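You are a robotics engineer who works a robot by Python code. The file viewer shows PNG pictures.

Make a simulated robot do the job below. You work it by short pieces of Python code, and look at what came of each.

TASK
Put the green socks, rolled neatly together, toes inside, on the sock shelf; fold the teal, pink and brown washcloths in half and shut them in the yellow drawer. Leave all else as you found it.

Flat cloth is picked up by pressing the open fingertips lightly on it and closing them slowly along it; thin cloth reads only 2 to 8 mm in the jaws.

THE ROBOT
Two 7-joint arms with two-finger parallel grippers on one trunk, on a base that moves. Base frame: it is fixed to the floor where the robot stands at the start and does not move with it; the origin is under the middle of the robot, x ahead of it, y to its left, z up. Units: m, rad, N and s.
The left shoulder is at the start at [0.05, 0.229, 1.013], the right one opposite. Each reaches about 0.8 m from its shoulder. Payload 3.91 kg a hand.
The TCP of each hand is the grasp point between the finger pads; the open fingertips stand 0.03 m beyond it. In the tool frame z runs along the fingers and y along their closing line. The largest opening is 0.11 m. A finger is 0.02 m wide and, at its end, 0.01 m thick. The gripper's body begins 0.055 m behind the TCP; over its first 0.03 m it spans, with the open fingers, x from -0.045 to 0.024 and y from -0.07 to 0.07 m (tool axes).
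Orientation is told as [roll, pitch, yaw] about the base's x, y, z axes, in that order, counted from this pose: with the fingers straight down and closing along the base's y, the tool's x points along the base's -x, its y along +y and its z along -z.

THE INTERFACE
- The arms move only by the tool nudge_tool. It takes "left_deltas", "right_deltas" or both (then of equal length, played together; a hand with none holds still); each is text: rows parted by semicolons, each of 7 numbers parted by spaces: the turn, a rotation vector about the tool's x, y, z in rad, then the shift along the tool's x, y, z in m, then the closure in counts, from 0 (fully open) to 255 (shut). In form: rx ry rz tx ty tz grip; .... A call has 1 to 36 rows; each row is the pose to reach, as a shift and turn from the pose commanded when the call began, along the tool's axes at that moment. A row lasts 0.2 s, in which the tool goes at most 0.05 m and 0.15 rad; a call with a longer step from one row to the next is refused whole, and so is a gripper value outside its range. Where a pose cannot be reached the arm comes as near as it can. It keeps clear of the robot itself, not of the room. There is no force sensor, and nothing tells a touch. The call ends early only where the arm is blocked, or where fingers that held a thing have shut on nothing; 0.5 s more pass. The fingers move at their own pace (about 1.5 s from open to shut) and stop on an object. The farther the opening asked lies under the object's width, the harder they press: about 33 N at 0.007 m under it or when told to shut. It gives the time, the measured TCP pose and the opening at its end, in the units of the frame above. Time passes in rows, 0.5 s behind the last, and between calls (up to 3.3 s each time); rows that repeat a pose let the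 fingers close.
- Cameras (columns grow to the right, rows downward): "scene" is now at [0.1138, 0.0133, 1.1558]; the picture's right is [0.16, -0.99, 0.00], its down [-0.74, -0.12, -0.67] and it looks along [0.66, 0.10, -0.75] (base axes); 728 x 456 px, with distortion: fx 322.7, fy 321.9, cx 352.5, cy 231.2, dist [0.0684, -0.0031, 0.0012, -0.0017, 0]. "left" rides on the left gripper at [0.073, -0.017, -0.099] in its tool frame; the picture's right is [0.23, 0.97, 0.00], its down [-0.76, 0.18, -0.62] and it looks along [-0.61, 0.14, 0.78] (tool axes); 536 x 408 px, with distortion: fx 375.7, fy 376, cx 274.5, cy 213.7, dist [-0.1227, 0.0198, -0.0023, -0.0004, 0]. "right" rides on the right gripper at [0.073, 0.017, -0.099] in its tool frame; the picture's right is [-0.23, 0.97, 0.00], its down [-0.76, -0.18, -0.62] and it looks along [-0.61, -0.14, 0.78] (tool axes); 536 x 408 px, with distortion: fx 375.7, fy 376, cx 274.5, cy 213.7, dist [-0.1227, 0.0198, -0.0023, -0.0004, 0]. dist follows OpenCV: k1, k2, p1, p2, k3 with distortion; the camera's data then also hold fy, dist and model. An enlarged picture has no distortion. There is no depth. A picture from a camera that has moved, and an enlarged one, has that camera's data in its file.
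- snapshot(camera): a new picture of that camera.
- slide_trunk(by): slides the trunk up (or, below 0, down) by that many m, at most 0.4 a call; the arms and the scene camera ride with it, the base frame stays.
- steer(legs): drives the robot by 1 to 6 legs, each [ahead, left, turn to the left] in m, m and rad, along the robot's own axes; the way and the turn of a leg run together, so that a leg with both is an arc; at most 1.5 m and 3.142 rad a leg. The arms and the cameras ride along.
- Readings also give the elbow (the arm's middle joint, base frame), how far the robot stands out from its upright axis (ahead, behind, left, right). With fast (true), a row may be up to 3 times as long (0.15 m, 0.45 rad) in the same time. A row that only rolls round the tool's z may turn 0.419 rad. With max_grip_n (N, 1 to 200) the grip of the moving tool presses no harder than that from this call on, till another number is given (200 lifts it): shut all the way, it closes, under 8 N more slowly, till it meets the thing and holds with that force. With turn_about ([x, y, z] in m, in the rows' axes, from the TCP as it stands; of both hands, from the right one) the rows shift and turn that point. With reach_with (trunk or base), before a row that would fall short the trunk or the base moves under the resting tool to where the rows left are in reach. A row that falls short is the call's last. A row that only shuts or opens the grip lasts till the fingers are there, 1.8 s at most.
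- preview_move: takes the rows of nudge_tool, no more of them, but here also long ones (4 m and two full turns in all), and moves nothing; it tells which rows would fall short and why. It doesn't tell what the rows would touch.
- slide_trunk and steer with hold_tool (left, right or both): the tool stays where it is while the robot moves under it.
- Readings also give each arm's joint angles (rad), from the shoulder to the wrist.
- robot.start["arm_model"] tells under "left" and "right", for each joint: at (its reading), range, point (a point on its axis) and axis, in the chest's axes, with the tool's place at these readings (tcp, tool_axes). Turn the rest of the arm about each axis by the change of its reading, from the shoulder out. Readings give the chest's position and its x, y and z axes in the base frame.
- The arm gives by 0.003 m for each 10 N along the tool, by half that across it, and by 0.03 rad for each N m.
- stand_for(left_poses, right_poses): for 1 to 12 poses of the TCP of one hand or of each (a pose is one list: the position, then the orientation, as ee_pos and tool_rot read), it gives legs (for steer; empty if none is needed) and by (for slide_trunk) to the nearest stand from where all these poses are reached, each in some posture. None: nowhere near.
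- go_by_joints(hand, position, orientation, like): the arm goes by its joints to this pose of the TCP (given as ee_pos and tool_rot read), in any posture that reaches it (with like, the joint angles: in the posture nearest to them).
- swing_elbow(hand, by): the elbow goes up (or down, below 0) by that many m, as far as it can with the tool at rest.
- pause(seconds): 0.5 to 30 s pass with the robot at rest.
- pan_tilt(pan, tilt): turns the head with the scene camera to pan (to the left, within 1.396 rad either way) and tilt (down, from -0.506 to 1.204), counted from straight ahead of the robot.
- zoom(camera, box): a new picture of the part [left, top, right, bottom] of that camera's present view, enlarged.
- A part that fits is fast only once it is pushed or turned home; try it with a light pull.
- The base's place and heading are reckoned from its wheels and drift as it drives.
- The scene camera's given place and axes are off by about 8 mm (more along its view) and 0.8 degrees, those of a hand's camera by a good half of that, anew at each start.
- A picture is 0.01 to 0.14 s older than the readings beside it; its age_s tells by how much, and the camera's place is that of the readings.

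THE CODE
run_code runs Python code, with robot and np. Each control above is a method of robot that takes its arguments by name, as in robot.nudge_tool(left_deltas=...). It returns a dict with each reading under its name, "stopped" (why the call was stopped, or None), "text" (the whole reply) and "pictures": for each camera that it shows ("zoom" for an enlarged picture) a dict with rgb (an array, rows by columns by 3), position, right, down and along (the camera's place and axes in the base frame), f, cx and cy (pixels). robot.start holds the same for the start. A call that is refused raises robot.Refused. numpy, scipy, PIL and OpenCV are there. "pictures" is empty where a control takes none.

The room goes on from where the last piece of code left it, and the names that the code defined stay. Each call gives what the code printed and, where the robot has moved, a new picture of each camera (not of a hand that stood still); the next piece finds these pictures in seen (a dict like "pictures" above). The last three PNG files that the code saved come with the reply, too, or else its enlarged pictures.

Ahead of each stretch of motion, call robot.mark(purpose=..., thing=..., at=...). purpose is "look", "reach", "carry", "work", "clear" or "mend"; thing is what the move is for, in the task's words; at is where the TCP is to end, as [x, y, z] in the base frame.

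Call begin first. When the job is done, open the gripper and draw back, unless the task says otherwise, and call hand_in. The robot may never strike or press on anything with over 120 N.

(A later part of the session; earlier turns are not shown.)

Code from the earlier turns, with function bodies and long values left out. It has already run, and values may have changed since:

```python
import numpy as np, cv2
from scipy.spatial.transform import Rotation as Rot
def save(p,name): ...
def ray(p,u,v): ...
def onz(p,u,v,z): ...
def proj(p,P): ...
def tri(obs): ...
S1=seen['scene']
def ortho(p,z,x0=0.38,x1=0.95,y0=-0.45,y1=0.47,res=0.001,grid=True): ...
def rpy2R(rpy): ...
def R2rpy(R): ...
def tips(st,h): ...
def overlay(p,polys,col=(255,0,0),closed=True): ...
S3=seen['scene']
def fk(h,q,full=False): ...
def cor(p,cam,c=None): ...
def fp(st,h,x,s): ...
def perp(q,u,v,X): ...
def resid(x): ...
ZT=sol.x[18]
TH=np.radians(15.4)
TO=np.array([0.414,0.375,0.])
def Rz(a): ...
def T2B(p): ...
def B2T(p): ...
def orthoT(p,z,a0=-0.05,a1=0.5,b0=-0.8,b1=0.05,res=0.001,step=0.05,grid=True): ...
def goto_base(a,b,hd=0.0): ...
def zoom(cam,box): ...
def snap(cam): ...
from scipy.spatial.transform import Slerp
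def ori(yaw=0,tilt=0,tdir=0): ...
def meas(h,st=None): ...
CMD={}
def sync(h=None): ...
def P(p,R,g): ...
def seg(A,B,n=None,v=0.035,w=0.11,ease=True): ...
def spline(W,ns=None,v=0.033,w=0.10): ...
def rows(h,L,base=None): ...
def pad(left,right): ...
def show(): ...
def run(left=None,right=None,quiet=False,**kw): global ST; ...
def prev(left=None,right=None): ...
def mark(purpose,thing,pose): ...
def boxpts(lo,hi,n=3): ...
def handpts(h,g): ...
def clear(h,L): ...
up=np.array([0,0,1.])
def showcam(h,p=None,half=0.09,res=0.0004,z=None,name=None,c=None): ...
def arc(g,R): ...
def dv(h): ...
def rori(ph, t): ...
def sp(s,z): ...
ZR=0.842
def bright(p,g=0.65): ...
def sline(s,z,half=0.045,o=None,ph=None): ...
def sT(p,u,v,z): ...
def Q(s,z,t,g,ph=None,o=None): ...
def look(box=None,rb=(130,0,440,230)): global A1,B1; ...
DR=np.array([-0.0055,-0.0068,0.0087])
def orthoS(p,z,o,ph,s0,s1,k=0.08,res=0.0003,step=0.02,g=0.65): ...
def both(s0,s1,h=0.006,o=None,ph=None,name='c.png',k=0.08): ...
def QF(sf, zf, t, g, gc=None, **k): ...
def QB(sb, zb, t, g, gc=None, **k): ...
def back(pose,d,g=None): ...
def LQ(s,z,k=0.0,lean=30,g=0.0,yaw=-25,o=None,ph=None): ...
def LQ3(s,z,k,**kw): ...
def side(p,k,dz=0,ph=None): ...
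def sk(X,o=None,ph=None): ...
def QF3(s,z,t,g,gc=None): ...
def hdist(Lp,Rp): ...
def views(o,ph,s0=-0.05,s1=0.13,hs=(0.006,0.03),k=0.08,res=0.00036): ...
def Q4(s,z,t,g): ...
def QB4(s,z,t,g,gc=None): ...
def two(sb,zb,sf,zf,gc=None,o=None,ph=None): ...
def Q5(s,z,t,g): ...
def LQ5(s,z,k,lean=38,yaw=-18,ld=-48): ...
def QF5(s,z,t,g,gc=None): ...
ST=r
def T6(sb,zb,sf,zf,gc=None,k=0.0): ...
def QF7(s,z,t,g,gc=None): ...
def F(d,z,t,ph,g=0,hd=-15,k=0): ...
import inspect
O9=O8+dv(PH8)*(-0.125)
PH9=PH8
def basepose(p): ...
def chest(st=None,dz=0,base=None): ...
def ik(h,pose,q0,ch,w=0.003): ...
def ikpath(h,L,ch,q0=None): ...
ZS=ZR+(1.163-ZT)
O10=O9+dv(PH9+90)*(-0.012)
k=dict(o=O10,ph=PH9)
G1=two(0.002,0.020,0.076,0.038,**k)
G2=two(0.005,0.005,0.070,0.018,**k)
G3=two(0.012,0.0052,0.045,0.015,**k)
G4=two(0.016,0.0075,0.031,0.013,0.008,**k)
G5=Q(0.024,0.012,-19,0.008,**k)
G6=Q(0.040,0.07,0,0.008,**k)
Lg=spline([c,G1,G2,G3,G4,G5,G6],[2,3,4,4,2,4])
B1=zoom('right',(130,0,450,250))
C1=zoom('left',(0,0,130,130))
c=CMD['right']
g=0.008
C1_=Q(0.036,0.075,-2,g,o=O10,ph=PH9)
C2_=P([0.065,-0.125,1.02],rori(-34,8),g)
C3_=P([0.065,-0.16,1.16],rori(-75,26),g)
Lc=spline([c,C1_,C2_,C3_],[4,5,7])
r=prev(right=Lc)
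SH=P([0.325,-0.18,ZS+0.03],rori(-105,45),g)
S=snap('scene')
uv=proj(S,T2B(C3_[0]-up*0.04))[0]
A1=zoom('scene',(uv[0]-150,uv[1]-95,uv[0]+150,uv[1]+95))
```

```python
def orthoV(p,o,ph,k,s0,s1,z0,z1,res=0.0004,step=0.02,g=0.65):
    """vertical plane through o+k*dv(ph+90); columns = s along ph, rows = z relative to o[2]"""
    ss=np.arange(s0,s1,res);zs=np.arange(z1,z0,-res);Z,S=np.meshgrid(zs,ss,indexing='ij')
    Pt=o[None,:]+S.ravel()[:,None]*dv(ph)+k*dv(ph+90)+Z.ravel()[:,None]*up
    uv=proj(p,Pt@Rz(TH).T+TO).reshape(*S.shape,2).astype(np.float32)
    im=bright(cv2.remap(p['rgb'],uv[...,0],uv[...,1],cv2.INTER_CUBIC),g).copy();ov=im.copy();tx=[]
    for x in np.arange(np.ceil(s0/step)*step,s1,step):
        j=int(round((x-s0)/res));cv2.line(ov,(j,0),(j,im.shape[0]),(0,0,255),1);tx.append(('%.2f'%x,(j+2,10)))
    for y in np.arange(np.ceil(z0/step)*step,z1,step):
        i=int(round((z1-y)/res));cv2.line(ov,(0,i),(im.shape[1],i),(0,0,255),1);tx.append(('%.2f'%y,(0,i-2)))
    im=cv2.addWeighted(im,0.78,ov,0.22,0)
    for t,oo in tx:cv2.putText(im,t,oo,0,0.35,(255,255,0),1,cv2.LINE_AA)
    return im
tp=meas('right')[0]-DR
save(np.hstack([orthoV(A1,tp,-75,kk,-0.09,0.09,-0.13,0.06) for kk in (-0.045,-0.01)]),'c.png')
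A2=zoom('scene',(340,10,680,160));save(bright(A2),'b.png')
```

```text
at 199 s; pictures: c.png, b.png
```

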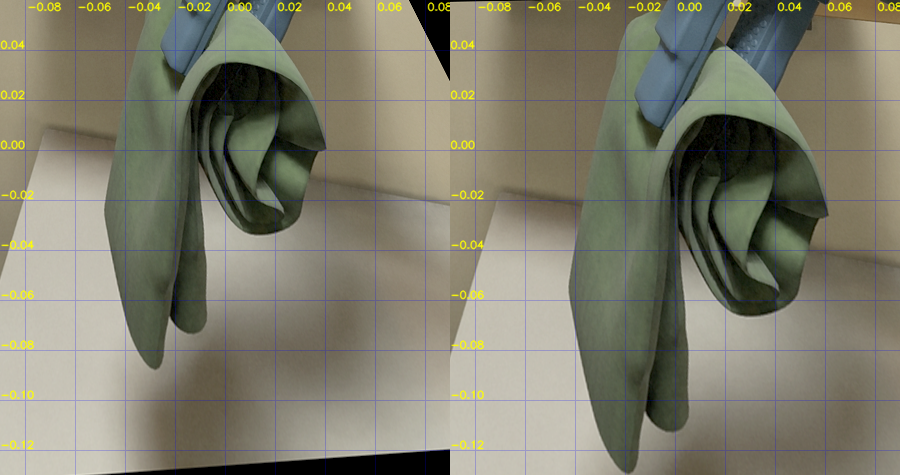

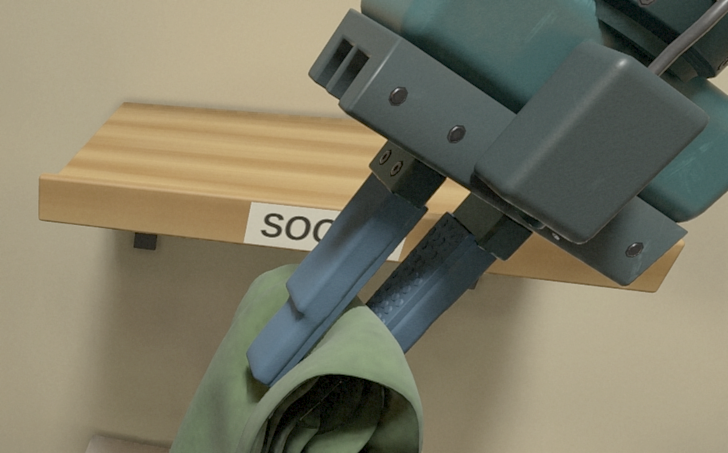

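```python
PHS=-105;OS=np.array([0.322,-0.17,0])
def QS(s,z,t,g,k=0):return P(OS+dv(PHS)*s+dv(PHS+90)*k+up*(ZS+z),rori(PHS,t),g)
c=CMD['right']
W=[c,P([0.125,-0.21,1.28],rori(-92,24),g),P([0.22,-0.255,1.305],rori(-102,22),g),QS(0.10,0.112,20,g),QS(0.04,0.080,20,g),QS(-0.02,0.062,26,g)]
Ls=spline(W,[5,3,3,4,4]);print(clear('right',Ls))
r=prev(right=Ls);assert 'every row is in reach' in r['text']
assert min(clear('right',Ls).values())>0.02
o=ikpath('right',Ls,chest());print([ (np.round(x[2][3],2),np.round(x[0][[3,5]],2)) for x in o[::3]])
run(right=Ls)
S=snap('scene');uv=proj(S,T2B(W[-1][0]-up*0.03))[0];print(uv)
A1=zoom('scene',(uv[0]-90,0,uv[0]+90,125));save(bright(A1),'a.png')
```

```text
{'shelf': 0.104, 'wall': 0.034, 'table': 0.405, 'brkR': 0.172, 'brkL': 0.225}
every row is in reach
[(array([ 0.07, -0.52,  1.25]), array([1.93, 1.6 ])), (array([ 0.06, -0.52,  1.28]), array([1.67, 1.8 ])), (array([ 0.06, -0.5 ,  1.29]), array([1.32, 1.95])), (array([ 0.07, -0.46,  1.3 ]), array([0.9 , 1.98])), (array([ 0.08, -0.44,  1.3 ]), array([0.83, 1.92])), (array([ 0.09, -0.42,  1.29]), array([0.82, 1.82])), (array([ 0.1 , -0.4 ,  1.28]), array([0.8 , 1.71]))]
left tip [0.0634 0.1325 0.899 ] err mm [ 0.1 -0.5  2. ] rot err 0.002 gap 0.0 q [1.522, 1.121, -1.726, 2.056, -1.59, 0.887, -2.543] elbow [-0.2642  0.3694  1.142 ]
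right tip [ 0.3271 -0.1505  1.2334] err mm [-0.1  0.2 -0.2] rot err 0.005 gap 0.015 q [2.049, 0.443, -1.501, 0.803, -1.189, 1.677, 1.054] elbow [ 0.0915 -0.4019  1.2859]
chest z 1.1522 t 206.7
[484.7244  42.8309]
at 207 s; pictures: scene, right, a.png
```

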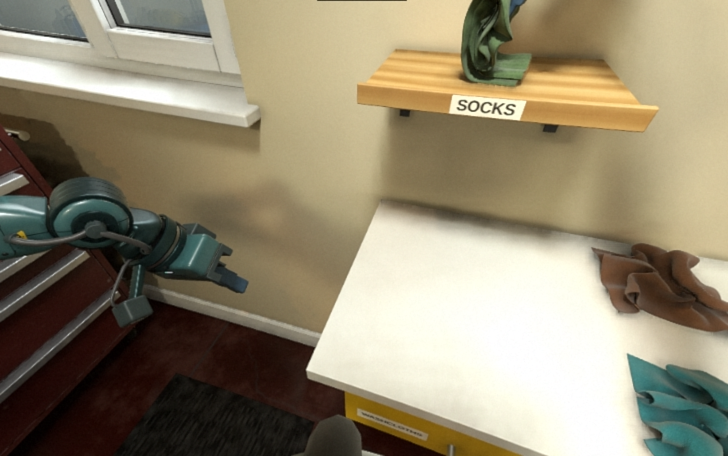

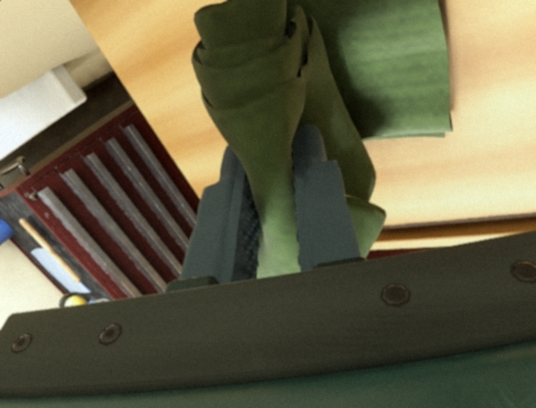

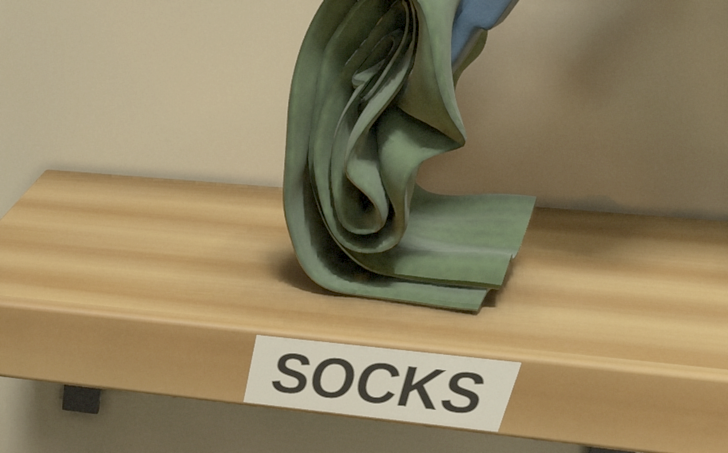

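```python
oS=OS+up*ZS-DR
save(np.hstack([orthoV(A1,oS,PHS,kk,-0.08,0.10,-0.03,0.12) for kk in (-0.04,0.0)]),'c.png')
B1=snap('right');save(np.hstack([orthoS(B1,ZS+h,OS,PHS,-0.06,0.12,0.08,0.0004) for h in (0.008,0.035)]),'b.png')
```

```text
at 207 s; pictures: c.png, b.png
```

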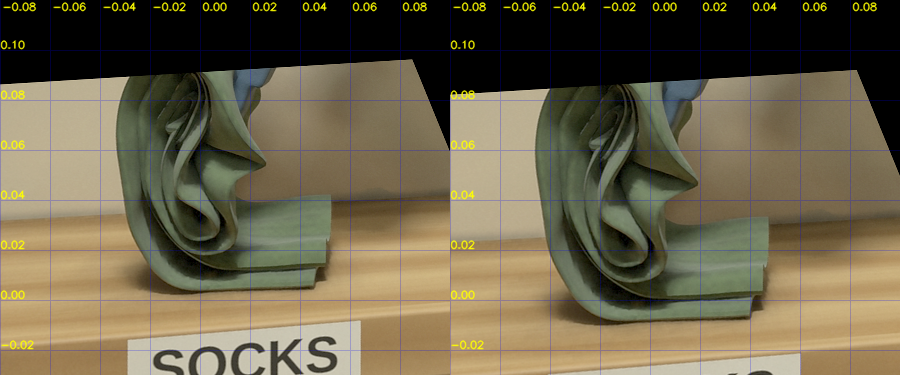

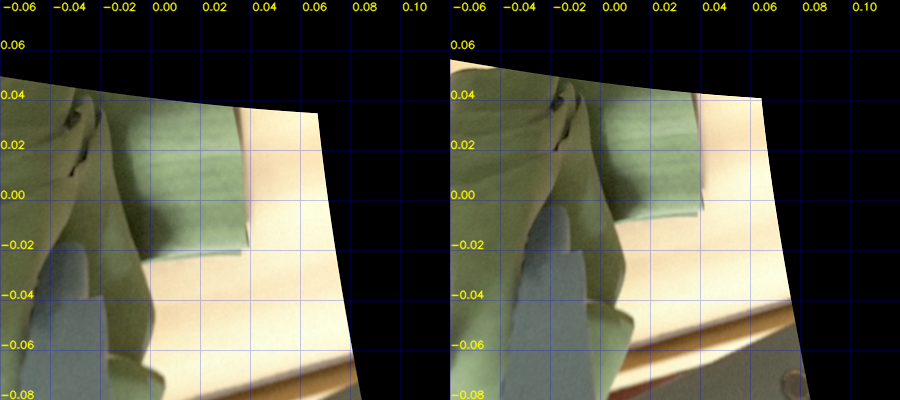

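```python
c=CMD['right']
W=[c,QS(0.002,0.056,36,g),QS(0.022,0.043,46,g),QS(0.034,0.031,53,g)]
Ls=spline(W,[3,3,3]);print(clear('right',Ls))
r=prev(right=Ls);assert 'every row is in reach' in r['text']
assert min(clear('right',Ls).values())>0.015
mark('work','green socks',W[-1]);run(right=Ls)
A1=zoom('scene',(425,10,575,104));save(bright(A1),'a.png')
save(np.hstack([orthoV(A1,oS,PHS,kk,-0.08,0.10,-0.03,0.12) for kk in (-0.03,0.0)]),'c.png')
B1=snap('right');save(np.hstack([orthoS(B1,ZS+h,OS,PHS,-0.06,0.12,0.08,0.0004) for h in (0.008,0.035)]),'b.png')
```

```text
{'shelf': 0.023, 'wall': 0.037, 'table': 0.365, 'brkR': 0.106, 'brkL': 0.232}
every row is in reach
left tip [0.0634 0.1326 0.899 ] err mm [-0.  -0.4  2. ] rot err 0.002 gap 0.0 q [1.522, 1.121, -1.726, 2.056, -1.59, 0.887, -2.543] elbow [-0.2642  0.3694  1.142 ]
right tip [ 0.3126 -0.2029  1.2033] err mm [-0.6 -0.   0.6] rot err 0.005 gap 0.015 q [1.81, 0.974, -1.326, 1.414, -1.056, 1.21, 1.066] elbow [ 0.0627 -0.5484  1.202 ]
chest z 1.1522 t 209.6
at 210 s; pictures: scene, right, a.png, c.png, b.png
```

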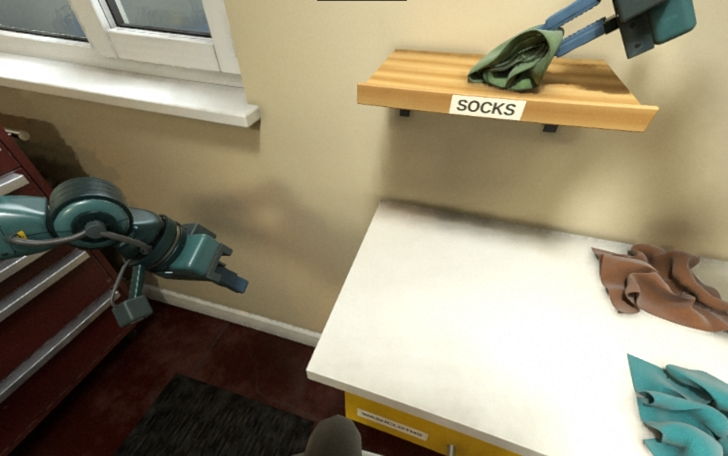

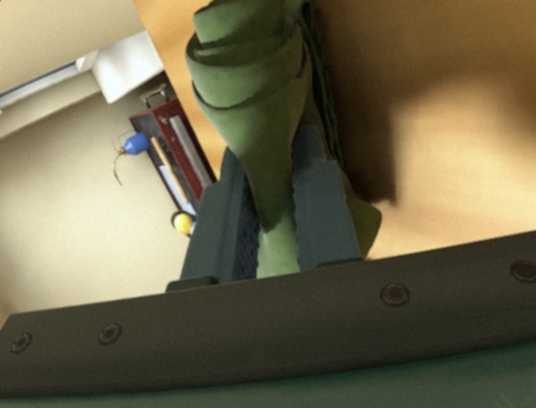

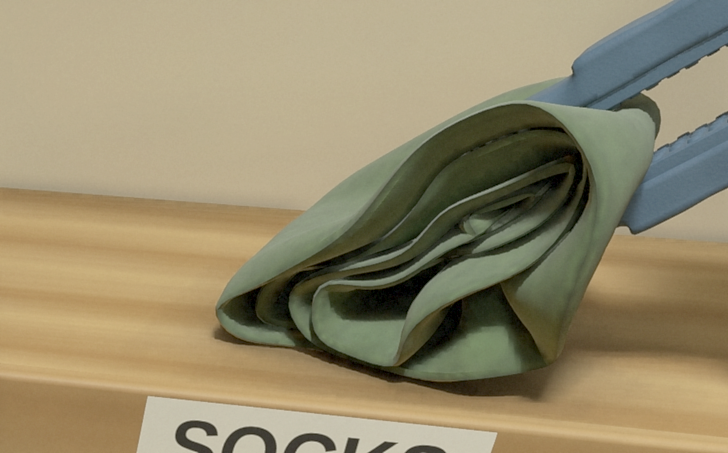

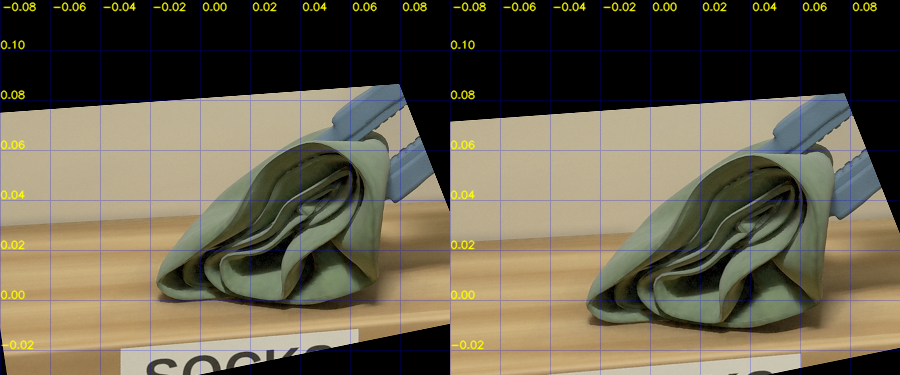

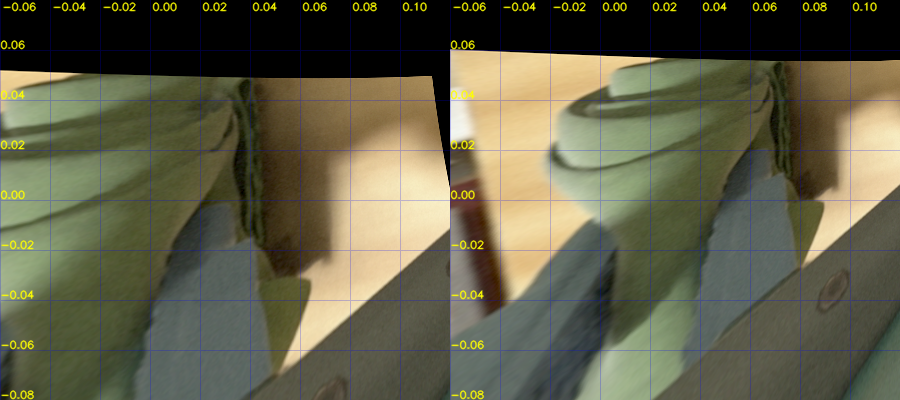

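```python
def twoS(sb,zb,sf,zf,gc=None):return two(sb,zb+ZS-ZR,sf,zf+ZS-ZR,gc,o=OS,ph=PHS)
c=CMD['right']
W=[c,twoS(0.030,0.037,0.058,0.0155),twoS(0.031,0.034,0.093,0.012),twoS(0.029,0.062,0.106,0.033),QS(0.085,0.085,25,0.085,k=-0.015)]
Ls=spline(W,[4,5,3,2]);print(clear('right',Ls))
r=prev(right=Ls);assert 'every row is in reach' in r['text']
assert min(clear('right',Ls).values())>0.015
mark('clear','green socks',W[-1]);run(right=Ls)
A1=zoom('scene',(425,10,575,104));save(bright(A1),'a.png')
save(np.hstack([orthoV(A1,oS,PHS,kk,-0.08,0.10,-0.03,0.12) for kk in (-0.03,0.0)]),'c.png')
B1=snap('right');save(np.hstack([orthoS(B1,ZS+h,OS,PHS,-0.06,0.12,0.08,0.0004) for h in (0.008,0.035)]),'b.png')
```

```text
{'shelf': 0.029, 'wall': 0.052, 'table': 0.371, 'brkR': 0.112, 'brkL': 0.238}
every row is in reach
left tip [0.0633 0.1327 0.8989] err mm [-0.  -0.3  1.9] rot err 0.002 gap 0.0 q [1.522, 1.122, -1.726, 2.056, -1.588, 0.888, -2.543] elbow [-0.2644  0.3693  1.1412]
right tip [ 0.2849 -0.2481  1.2566] err mm [-0.6  0.1 -0. ] rot err 0.003 gap 0.0853 q [2.129, 0.731, -1.471, 1.091, -1.157, 1.791, 1.105] elbow [ 0.0682 -0.4906  1.2819]
chest z 1.1514 t 213.1
at 213 s; pictures: scene, right, a.png, c.png, b.png
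```

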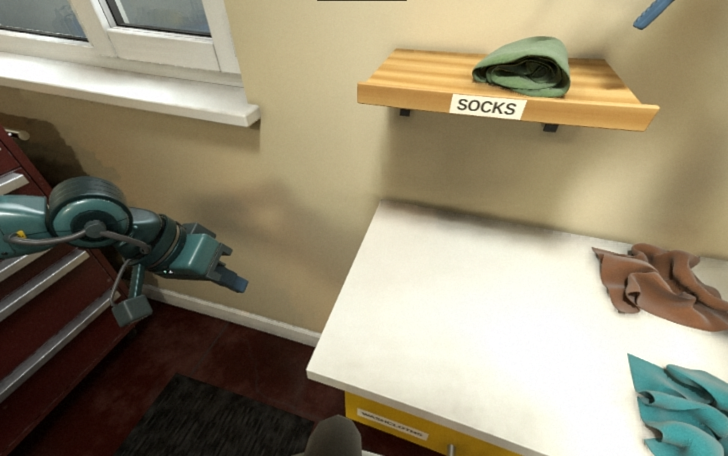

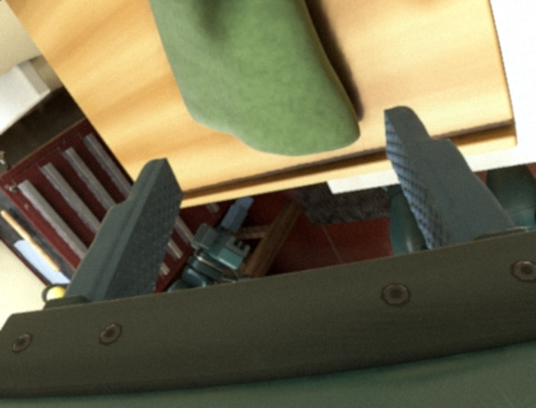

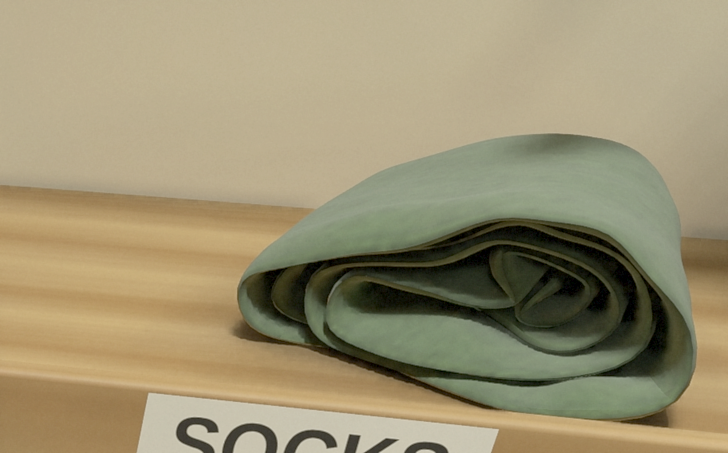

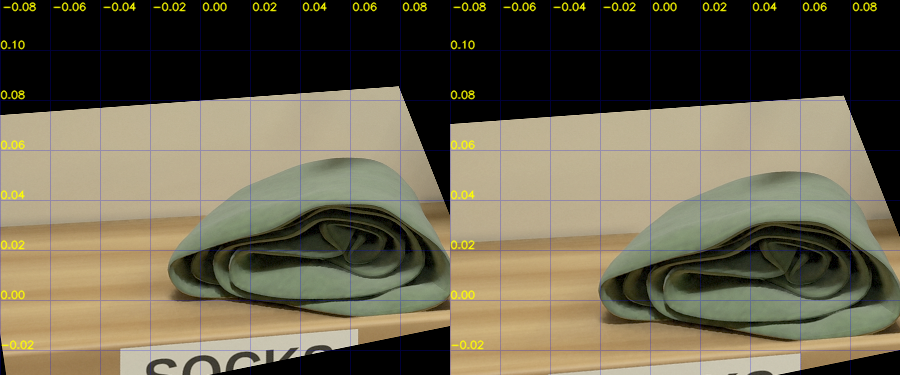

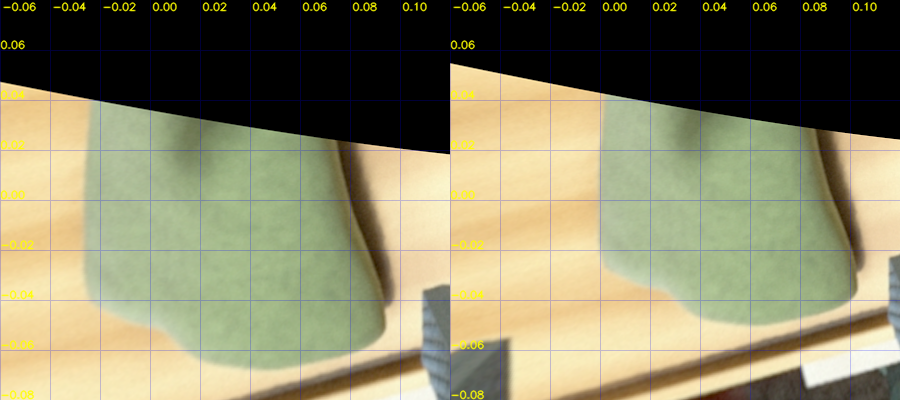

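```python
robot.mark(purpose='look',thing='washcloths',at=[round(float(x),4) for x in ST['right_ee_pos']])
r=robot.pan_tilt(pan=-1.05,tilt=0.75);ST=r
S=snap('scene');save(bright(S),'a.png')
pts=np.array([T2B([a,b,ZT]) for a in(0,0.45) for b in(-0.38,-0.8)]);uv=proj(S,pts);print(uv)
Z=zoom('scene',(max(0,uv[:,0].min()-10),max(0,uv[:,1].min()-20),min(728,uv[:,0].max()+10),min(456,uv[:,1].max()+10)));save(bright(Z),'b.png')
save(bright(orthoT(Z,ZT+0.005,-0.02,0.47,-0.82,-0.36,0.0005)),'c.png')
```

```text
[[335.718  328.6095]
 [479.9442 213.5435]
 [210.9575 200.5762]
 [346.0536 141.6904]]
at 215 s; pictures: scene, a.png, b.png, c.png
```

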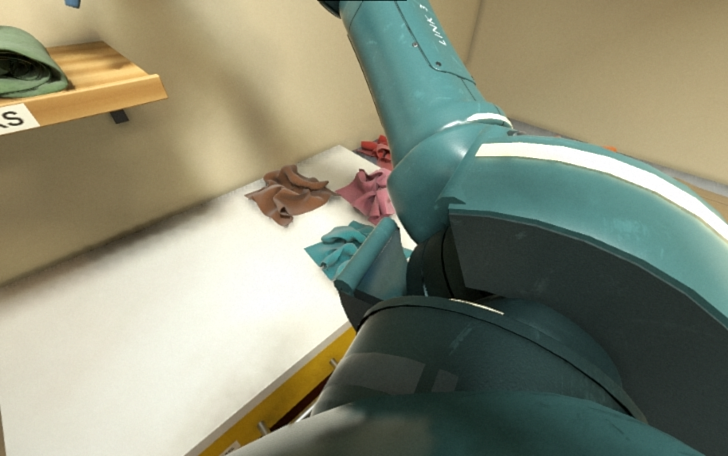

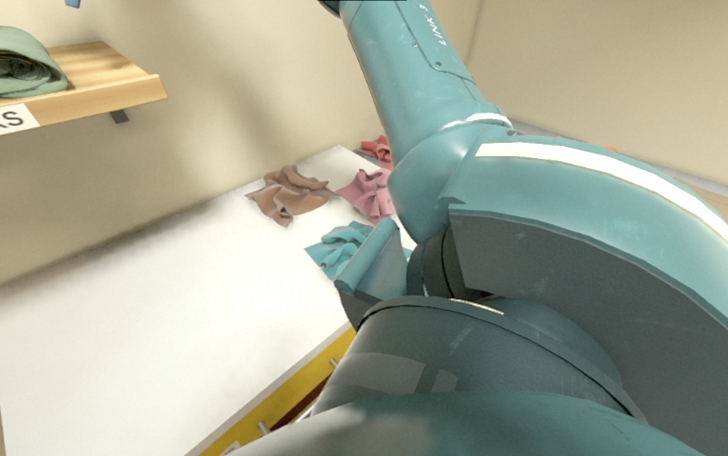

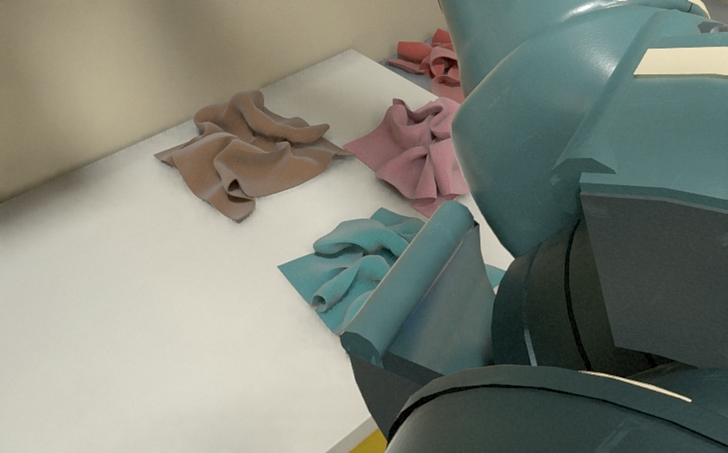

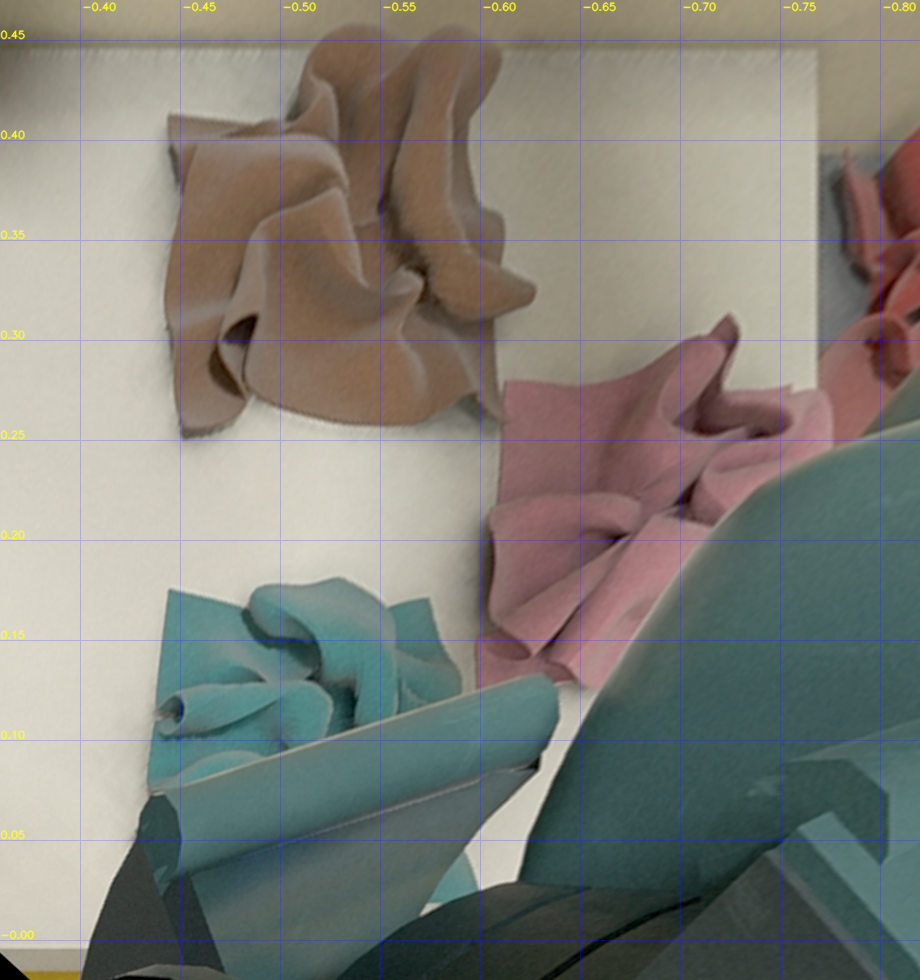

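```python
print(B2T([0,0,0]),TH)
S0=robot.start['pictures']['scene'];save(bright(S0),'a.png')
R_=snap('right');save(bright(R_),'b.png')
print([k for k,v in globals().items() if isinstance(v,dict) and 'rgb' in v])
import os;print(os.listdir('.'))
```

```text
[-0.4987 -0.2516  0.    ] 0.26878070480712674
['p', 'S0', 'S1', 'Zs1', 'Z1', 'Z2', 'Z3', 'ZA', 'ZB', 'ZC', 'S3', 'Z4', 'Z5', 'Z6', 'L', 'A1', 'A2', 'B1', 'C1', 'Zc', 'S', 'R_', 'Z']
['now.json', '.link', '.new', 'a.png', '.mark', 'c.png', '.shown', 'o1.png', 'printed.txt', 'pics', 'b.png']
at 215 s; pictures: a.png, b.png
```

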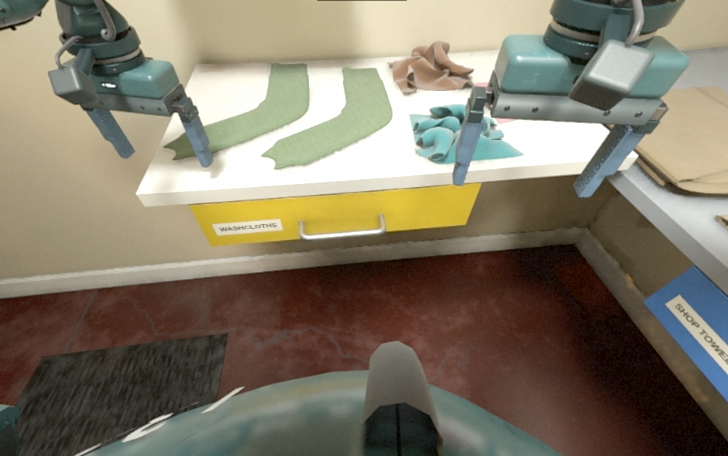

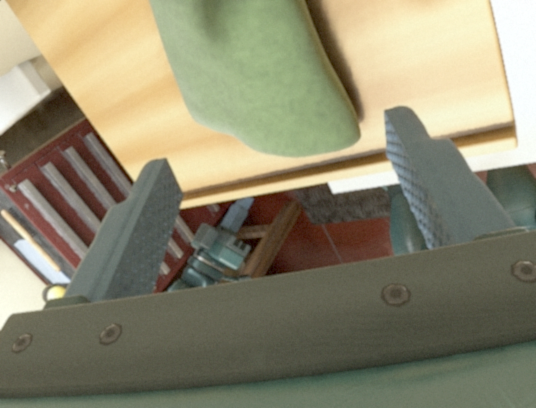

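```python
save(bright(S1),'a.png');save(bright(S3),'b.png')
for n,p in (('S0',S0),('S1',S1),('S3',S3)):print(n,B2T(p['position']),Rz(-TH)@np.array(p['along']))
S0c=cor(S0,'scene')
for uv in ((610,172),(728,262),(612,190),(728,290),(646,302),(694,268),(728,385)):
    print(uv,[np.round(B2T(onz(S0c,*uv,z)),3) for z in (0.70,0.78,0.81,0.833)])
print(B2T(onz(S0c,580,243,0)),B2T(onz(S0c,728,440,0)))
```

```text
S0 [-0.3855 -0.269   1.1558] [ 0.6619 -0.0751 -0.7458]
S1 [-0.3684 -0.2768  1.2137] [ 0.9555 -0.1639 -0.2455]
S3 [-0.3861 -0.2154  1.3929] [ 0.707   0.3672 -0.6044]
(610, 172) [array([ 0.116, -0.886,  0.7  ]), array([ 0.027, -0.779,  0.78 ]), array([-0.006, -0.739,  0.81 ]), array([-0.031, -0.709,  0.833])]
(728, 262) [array([-0.126, -0.918,  0.7  ]), array([-0.172, -0.806,  0.78 ]), array([-0.19 , -0.764,  0.81 ]), array([-0.203, -0.732,  0.833])]
(612, 190) [array([ 0.061, -0.854,  0.7  ]), array([-0.018, -0.754,  0.78 ]), array([-0.047, -0.716,  0.81 ]), array([-0.07 , -0.687,  0.833])]
(728, 290) [array([-0.174, -0.874,  0.7  ]), array([-0.212, -0.769,  0.78 ]), array([-0.226, -0.73 ,  0.81 ]), array([-0.237, -0.7  ,  0.833])]
(646, 302) [array([-0.183, -0.744,  0.7  ]), array([-0.22 , -0.662,  0.78 ]), array([-0.233, -0.632,  0.81 ]), array([-0.244, -0.608,  0.833])]
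(694, 268) [array([-0.132, -0.859,  0.7  ]), array([-0.177, -0.757,  0.78 ]), array([-0.194, -0.719,  0.81 ]), array([-0.207, -0.69 ,  0.833])]
(728, 385) [array([-0.3  , -0.757,  0.7  ]), array([-0.316, -0.673,  0.78 ]), array([-0.322, -0.642,  0.81 ]), array([-0.326, -0.618,  0.833])]
[ 0.4358 -1.3874  0.    ] [-0.293 -1.364  0.   ]
at 215 s; pictures: a.png, b.png
```

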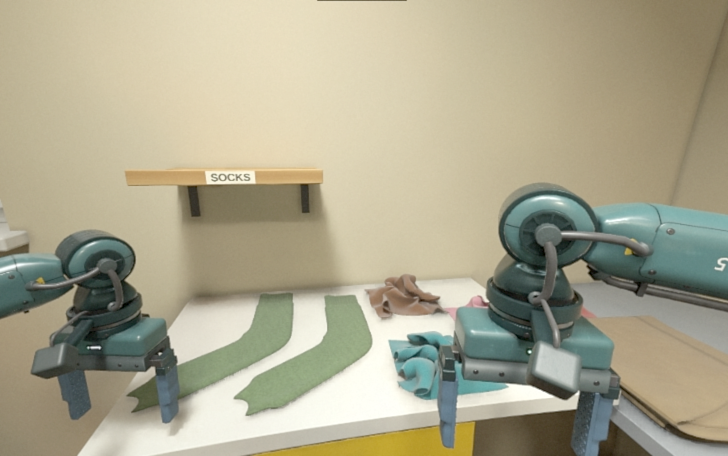

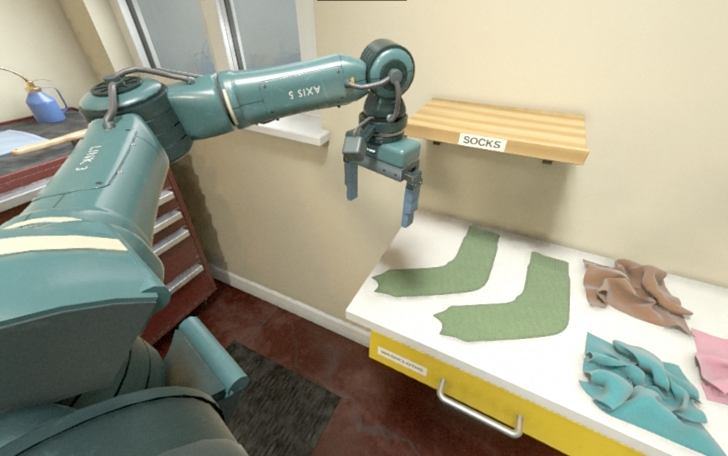

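```python
legs,d=goto_base(-0.50,-0.43,0.0);print(legs,d)
robot.mark(purpose='reach',thing='yellow drawer',at=[round(float(x),4) for x in T2B([-0.04,-0.28,0.75])])
r=robot.steer(legs=legs);ST=r;print(r['stopped'],r['robot x, y, heading'],r['stands out'])
r=robot.pan_tilt(pan=0.0,tilt=0.80);ST=r
sync();show();print(B2T(ST['chest position']))
S=snap('scene');save(bright(orthoT(S,ZT,-0.1,0.5,-0.85,0.05,0.001)),'c.png')
```

```text
[[-0.23448803330375073, -0.229750829560531, -0.3102192951928732]] [-0.2661 -0.19    0.    ]
None [0.0405, -0.1677, 0.263] [0.58, 0.3, 0.56, 0.48]
left tip [-0.0584 -0.2561  0.8989] err mm [0. 0. 0.] rot err 0.000 gap 0.0 q [1.524, 1.122, -1.726, 2.056, -1.588, 0.888, -2.543] elbow [-0.297   0.0706  1.1409]
right tip [ 0.0358 -0.6869  1.2563] err mm [0. 0. 0.] rot err 0.000 gap 0.0853 q [2.128, 0.73, -1.471, 1.087, -1.157, 1.792, 1.101] elbow [-0.2455 -0.8493  1.2821]
chest z 1.1512 t 219.2
[-0.5006 -0.4281  1.1512]
at 219 s; pictures: scene, right, left, c.png
```

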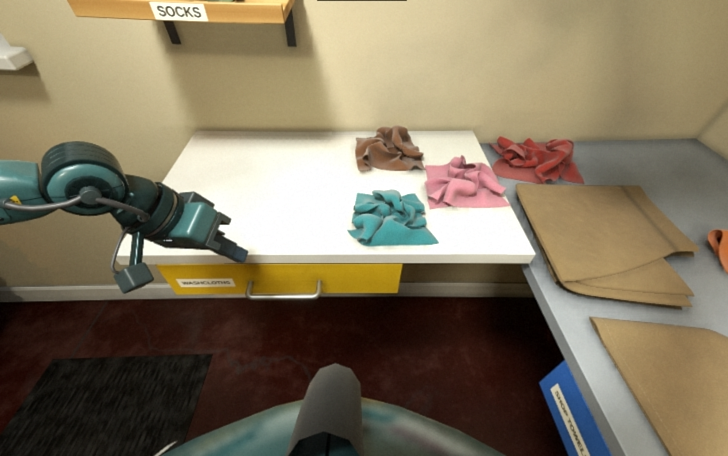

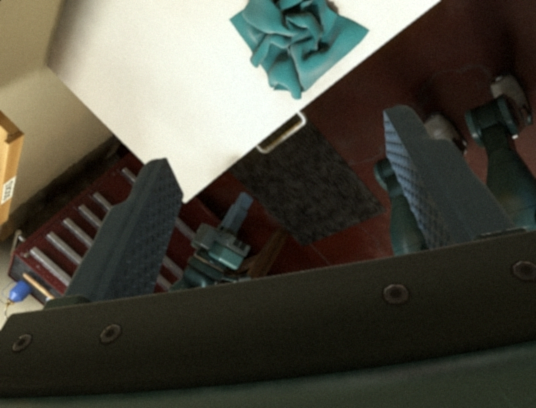

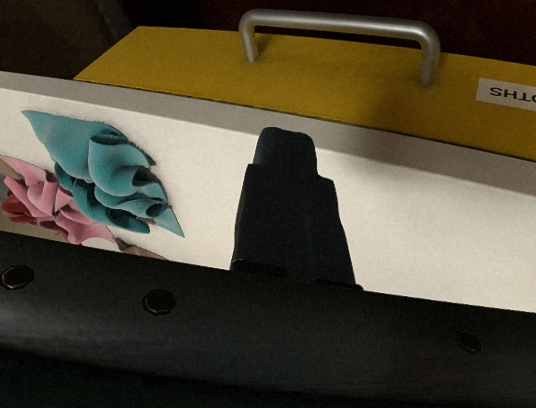

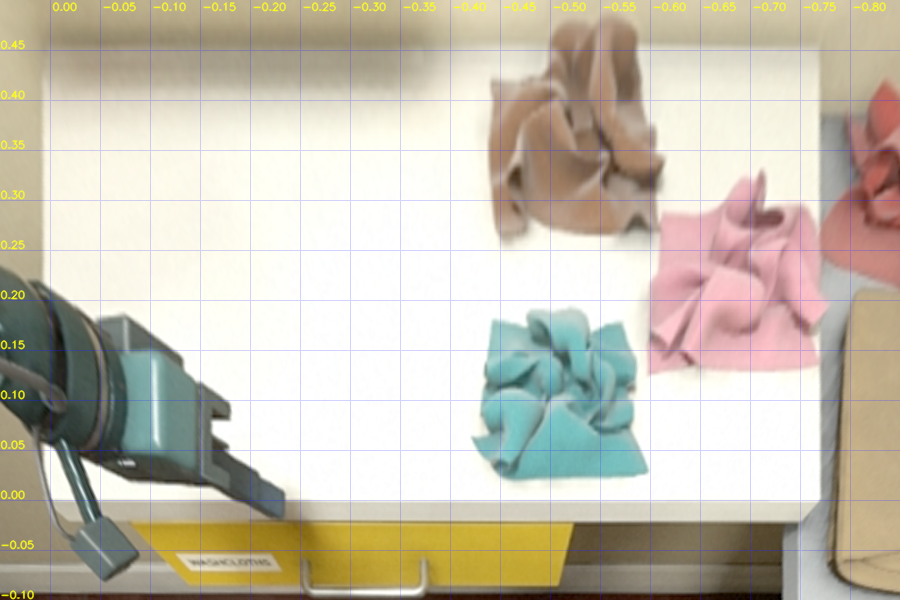

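```python
Zh=zoom('scene',(110,230,420,320));save(bright(Zh),'a.png')
Zl=zoom('left',(200,0,480,130));save(bright(Zl,0.5),'b.png')
Zr=zoom('scene',(335,110,555,275));save(Zr,'c.png')
print(Zh['rgb'].shape,Zl['rgb'].shape,Zr['rgb'].shape)
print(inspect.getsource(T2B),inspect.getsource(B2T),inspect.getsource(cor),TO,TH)
```

```text
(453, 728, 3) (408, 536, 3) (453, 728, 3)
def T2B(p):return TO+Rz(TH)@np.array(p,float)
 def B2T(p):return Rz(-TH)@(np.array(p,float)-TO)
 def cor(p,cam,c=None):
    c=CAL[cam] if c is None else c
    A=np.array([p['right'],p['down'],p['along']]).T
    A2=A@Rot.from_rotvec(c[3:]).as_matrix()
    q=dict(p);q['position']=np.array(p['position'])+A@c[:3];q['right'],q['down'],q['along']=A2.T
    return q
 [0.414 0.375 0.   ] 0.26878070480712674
at 219 s; pictures: a.png, b.png, c.png
```

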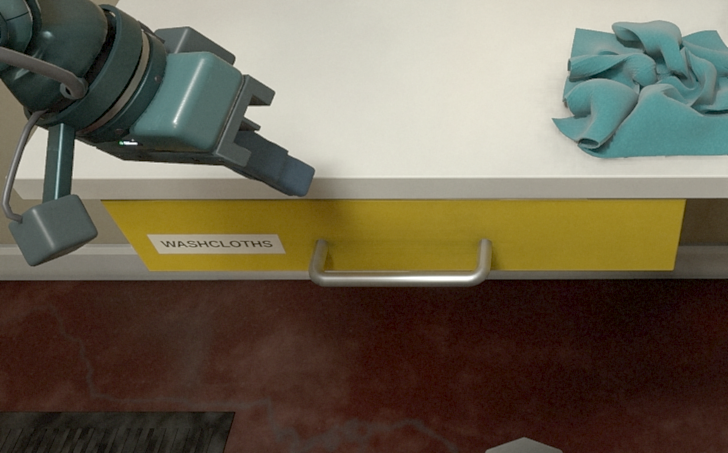

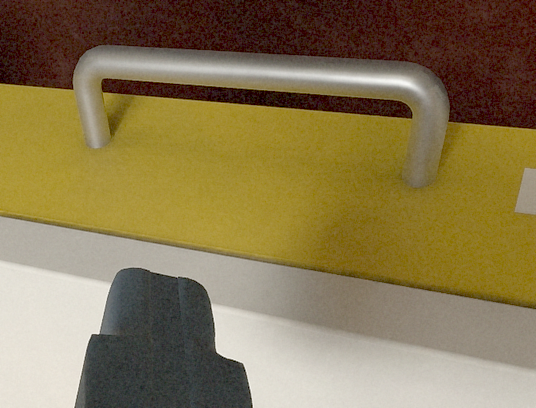

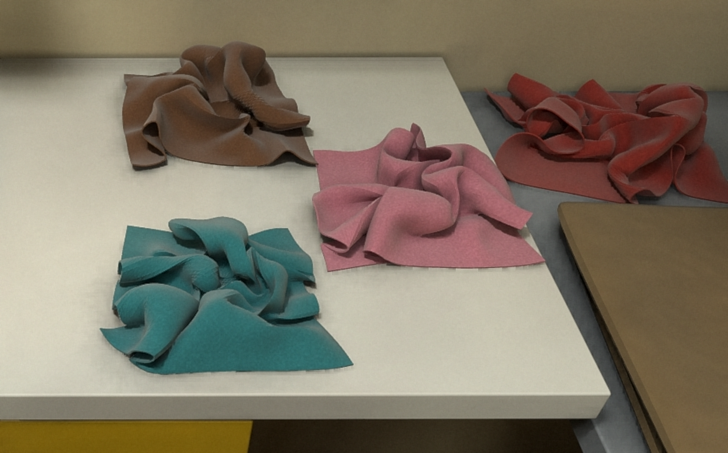

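```python
for p,uv in ((Zh,(20,178)),(Zh,(400,177)),(Zh,(726,177)),(Zr,(2,396)),(Zr,(610,394)),(Zr,(442,57)),(Zr,(2,58))):
    print(uv,B2T(onz(p,*uv,ZT)))
for n,o in (('postL',[(Zh,321,242),(Zl,418,178)]),('postR',[(Zh,485,242),(Zl,97,141)]),('cornerL',[(Zh,318,277),(Zl,425,86)]),('cornerR',[(Zh,481,277),(Zl,93,66)])):
    X,e=tri(o);print(n,B2T(X),np.round(e,4))
def ona(p,u,v,a):
    o,d=ray(p,u,v);o=B2T(o);d=Rz(-TH)@d;return o+d*(a-o[0])/d[0]
for uv in((102,200),(686,199),(150,271),(673,270),(400,198)):print(uv,ona(Zh,*uv,0.0),ona(Zh,*uv,0.005))
for uv in((400,271),(400,279),(400,287)):print(uv,ona(Zh,*uv,-0.04))
```

```text
(20, 178) [-0.0002 -0.0067  0.8333]
(400, 177) [-0.0002 -0.3037  0.8333]
(726, 177) [-0.0011 -0.5573  0.8333]
(2, 396) [-0.0008 -0.3551  0.8333]
(610, 394) [-0.0004 -0.7692  0.8333]
(442, 57) [ 0.4513 -0.7692  0.8333]
(2, 58) [ 0.4532 -0.3148  0.8333]
postL [-0.0018 -0.2226  0.748 ] [0.0004 0.0004]
postR [ 0.0007 -0.3629  0.7448] [0.0002 0.0002]
cornerL [-0.0348 -0.2267  0.7454] [0.0002 0.0002]
cornerR [-0.0302 -0.3613  0.7388] [0.0004 0.0004]
(102, 200) [ 0.     -0.0585  0.8051] [ 0.005  -0.0537  0.7988]
(686, 199) [ 0.     -0.5295  0.8045] [ 0.005  -0.5307  0.7981]
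(150, 271) [ 0.     -0.057   0.7017] [ 0.005  -0.0522  0.694 ]
(673, 270) [ 0.     -0.5287  0.7016] [ 0.005  -0.5299  0.6939]
(400, 198) [ 0.     -0.2995  0.8067] [ 0.005  -0.2977  0.8004]
(400, 271) [-0.04   -0.2984  0.7625]
(400, 279) [-0.04   -0.2965  0.7507]
(400, 287) [-0.04   -0.2946  0.7385]
at 219 s; pictures: none, as the robot has not moved
```

```python
Zt=zoom('scene',(335,180,450,252));save(bright(Zt),'a.png')
Zp=zoom('scene',(410,148,520,217));save(bright(Zp,0.8),'b.png')
Zb=zoom('scene',(340,118,440,181));save(bright(Zb,0.55),'c.png')
```

```text
at 219 s; pictures: a.png, b.png, c.png
```

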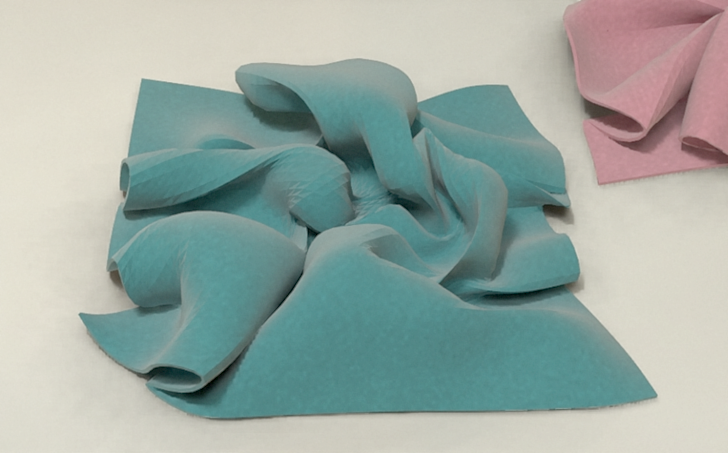

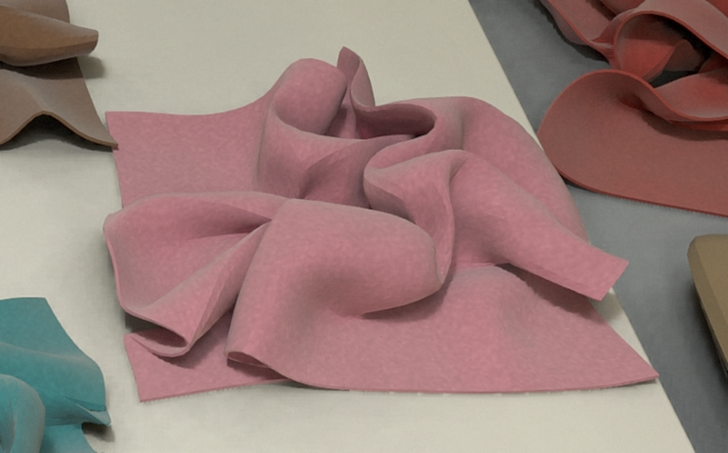

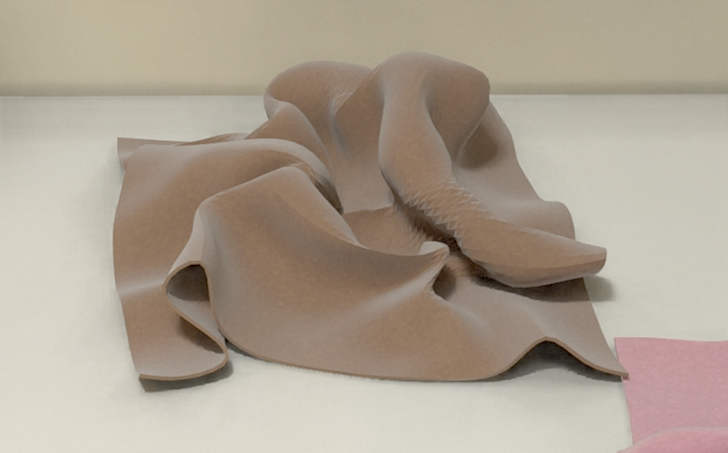

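```python
BAR=np.array([-0.0355,-0.268,0.7455])
def HP(th,g,pull=0,d=0.015,off=(0,0,0)):
    R=ori(90,th,0);return P(BAR+np.array(off)-np.array([pull,0,0])+R[:,2]*d,R,g)
cl=CMD['left'];cr=CMD['right']
H0=HP(38,0.036,d=-0.035)
Wl=[cl,P([-0.085,-0.262,0.845],ori(48,34,-20),0.02),H0]
Ll=spline(Wl,[7,7])
RW=P([0.12,-0.585,0.975],ori(180,25,0),0.05)
Lr=spline([cr,P([0.07,-0.64,1.12],ori(172,18,-45),0.065),RW],[7,7])
print(clear('left',Ll),clear('right',Lr),hdist(Ll,Lr).min())
pull=[HP(38-28*min(1,max(0,(x-0.05)/0.2)),0.008,pull=x) for x in np.linspace(0,0.26,14)]
r=prev(left=Ll+seg(H0,HP(38,0.036),2)+pull,right=Lr)
```

```text
{'shelf': 0.311, 'wall': 0.486, 'table': 0.074, 'brkR': 0.488, 'brkL': 0.489} {'shelf': 0.238, 'wall': 0.285, 'table': 0.2, 'brkR': 0.373, 'brkL': 0.578} 0.244
every row is in reach
at 219 s; pictures: scene
```

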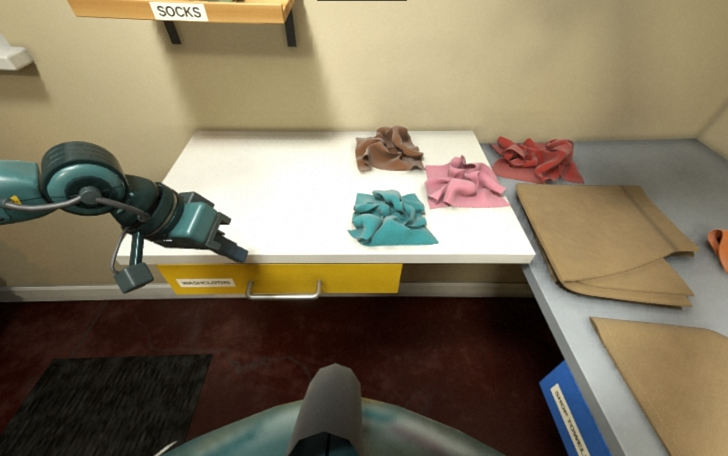

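```python
mark('reach','yellow drawer',HP(38,0.036));run(left=Ll,right=Lr)
Zl=snap('left');
im=bright(Zl,0.55).copy()
for b in np.linspace(-0.226,-0.362,8):
    u,v=proj(Zl,T2B([BAR[0],b,BAR[2]]))[0];cv2.circle(im,(int(u),int(v)),2,(255,0,0),-1)
save(im,'a.png')
Zh2=zoom('scene',(200,240,360,340));save(bright(Zh2),'b.png')
```

```text
Traceback (most recent call last):
  File "code111", line 1, in <module>
    mark('reach','yellow drawer',HP(38,0.036));run(left=Ll,right=Lr)
                                               ~~~^^^^^^^^^^^^^^^^^^
  File "code13", line 56, in run
    r=robot.nudge_tool(**a,**kw);ST=r
Refused: row 1 steps farther than a row can; nothing moved
at 219 s; pictures: scene
```

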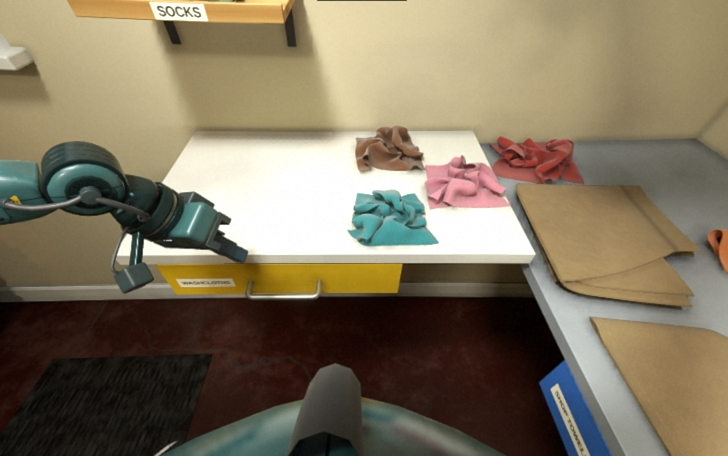

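```python
def steps(h,L):
    L=[CMD[h]]+list(L)
    return np.array([max(np.linalg.norm((b[0]-b[1][:,2]*.03)-(a[0]-a[1][:,2]*.03))/0.046,Rot.from_matrix(a[1].T@b[1]).magnitude()/0.138) for a,b in zip(L,L[1:])])
def resamp(h,L,tt):
    W=[CMD[h]]+list(L);t=np.arange(len(W))
    pp=np.array([np.interp(tt,t,[w[0][i] for w in W]) for i in range(3)]).T
    RR=Slerp(t,Rot.from_matrix([w[1] for w in W]))(tt).as_matrix();gg=np.interp(tt,t,[w[2] for w in W])
    return list(zip(pp,RR,gg))
def fit(left=None,right=None):
    left,right=pad(left,right)
    s=np.max([steps(h,L) for h,L in(('left',left),('right',right)) if L],0)
    if s.max()<=1.05:return left,right
    cum=np.r_[0,np.cumsum(np.maximum(s,1))];n=int(np.ceil(cum[-1]))
    tt=np.interp(np.linspace(0,cum[-1],n+1)[1:],cum,np.arange(len(cum)))
    return (resamp('left',left,tt) if left else None),(resamp('right',right,tt) if right else None)
Ll,Lr=fit(Ll,Lr);print(len(Ll),steps('left',Ll).max(),steps('right',Lr).max())
mark('reach','yellow drawer',HP(38,0.036));run(left=Ll,right=Lr)
Zl=snap('left');
im=bright(Zl,0.55).copy()
for b in np.linspace(-0.226,-0.362,8):
    u,v=proj(Zl,T2B([BAR[0],b,BAR[2]]))[0];cv2.circle(im,(int(u),int(v)),2,(255,0,0),-1)
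save(im,'a.png')
Zh2=zoom('scene',(200,240,360,340));save(bright(Zh2),'b.png')
```

```text
16 0.9397348451288765 0.6502857941509027
left tip [-0.0572 -0.2681  0.773 ] err mm [-0.1 -0.1 -0.1] rot err 0.003 gap 0.034 q [1.107, 0.806, -1.81, 2.107, -2.862, 1.258, 0.082] elbow [-0.2472  0.0099  1.0451]
right tip [ 0.1201 -0.5846  0.975 ] err mm [ 0.1  0.4 -0. ] rot err 0.004 gap 0.0493 q [1.742, 0.545, -1.759, 1.445, -1.768, 1.22, 0.955] elbow [-0.1803 -0.8017  1.195 ]
chest z 1.1515 t 222.9
at 223 s; pictures: scene, right, left, a.png, b.png
```

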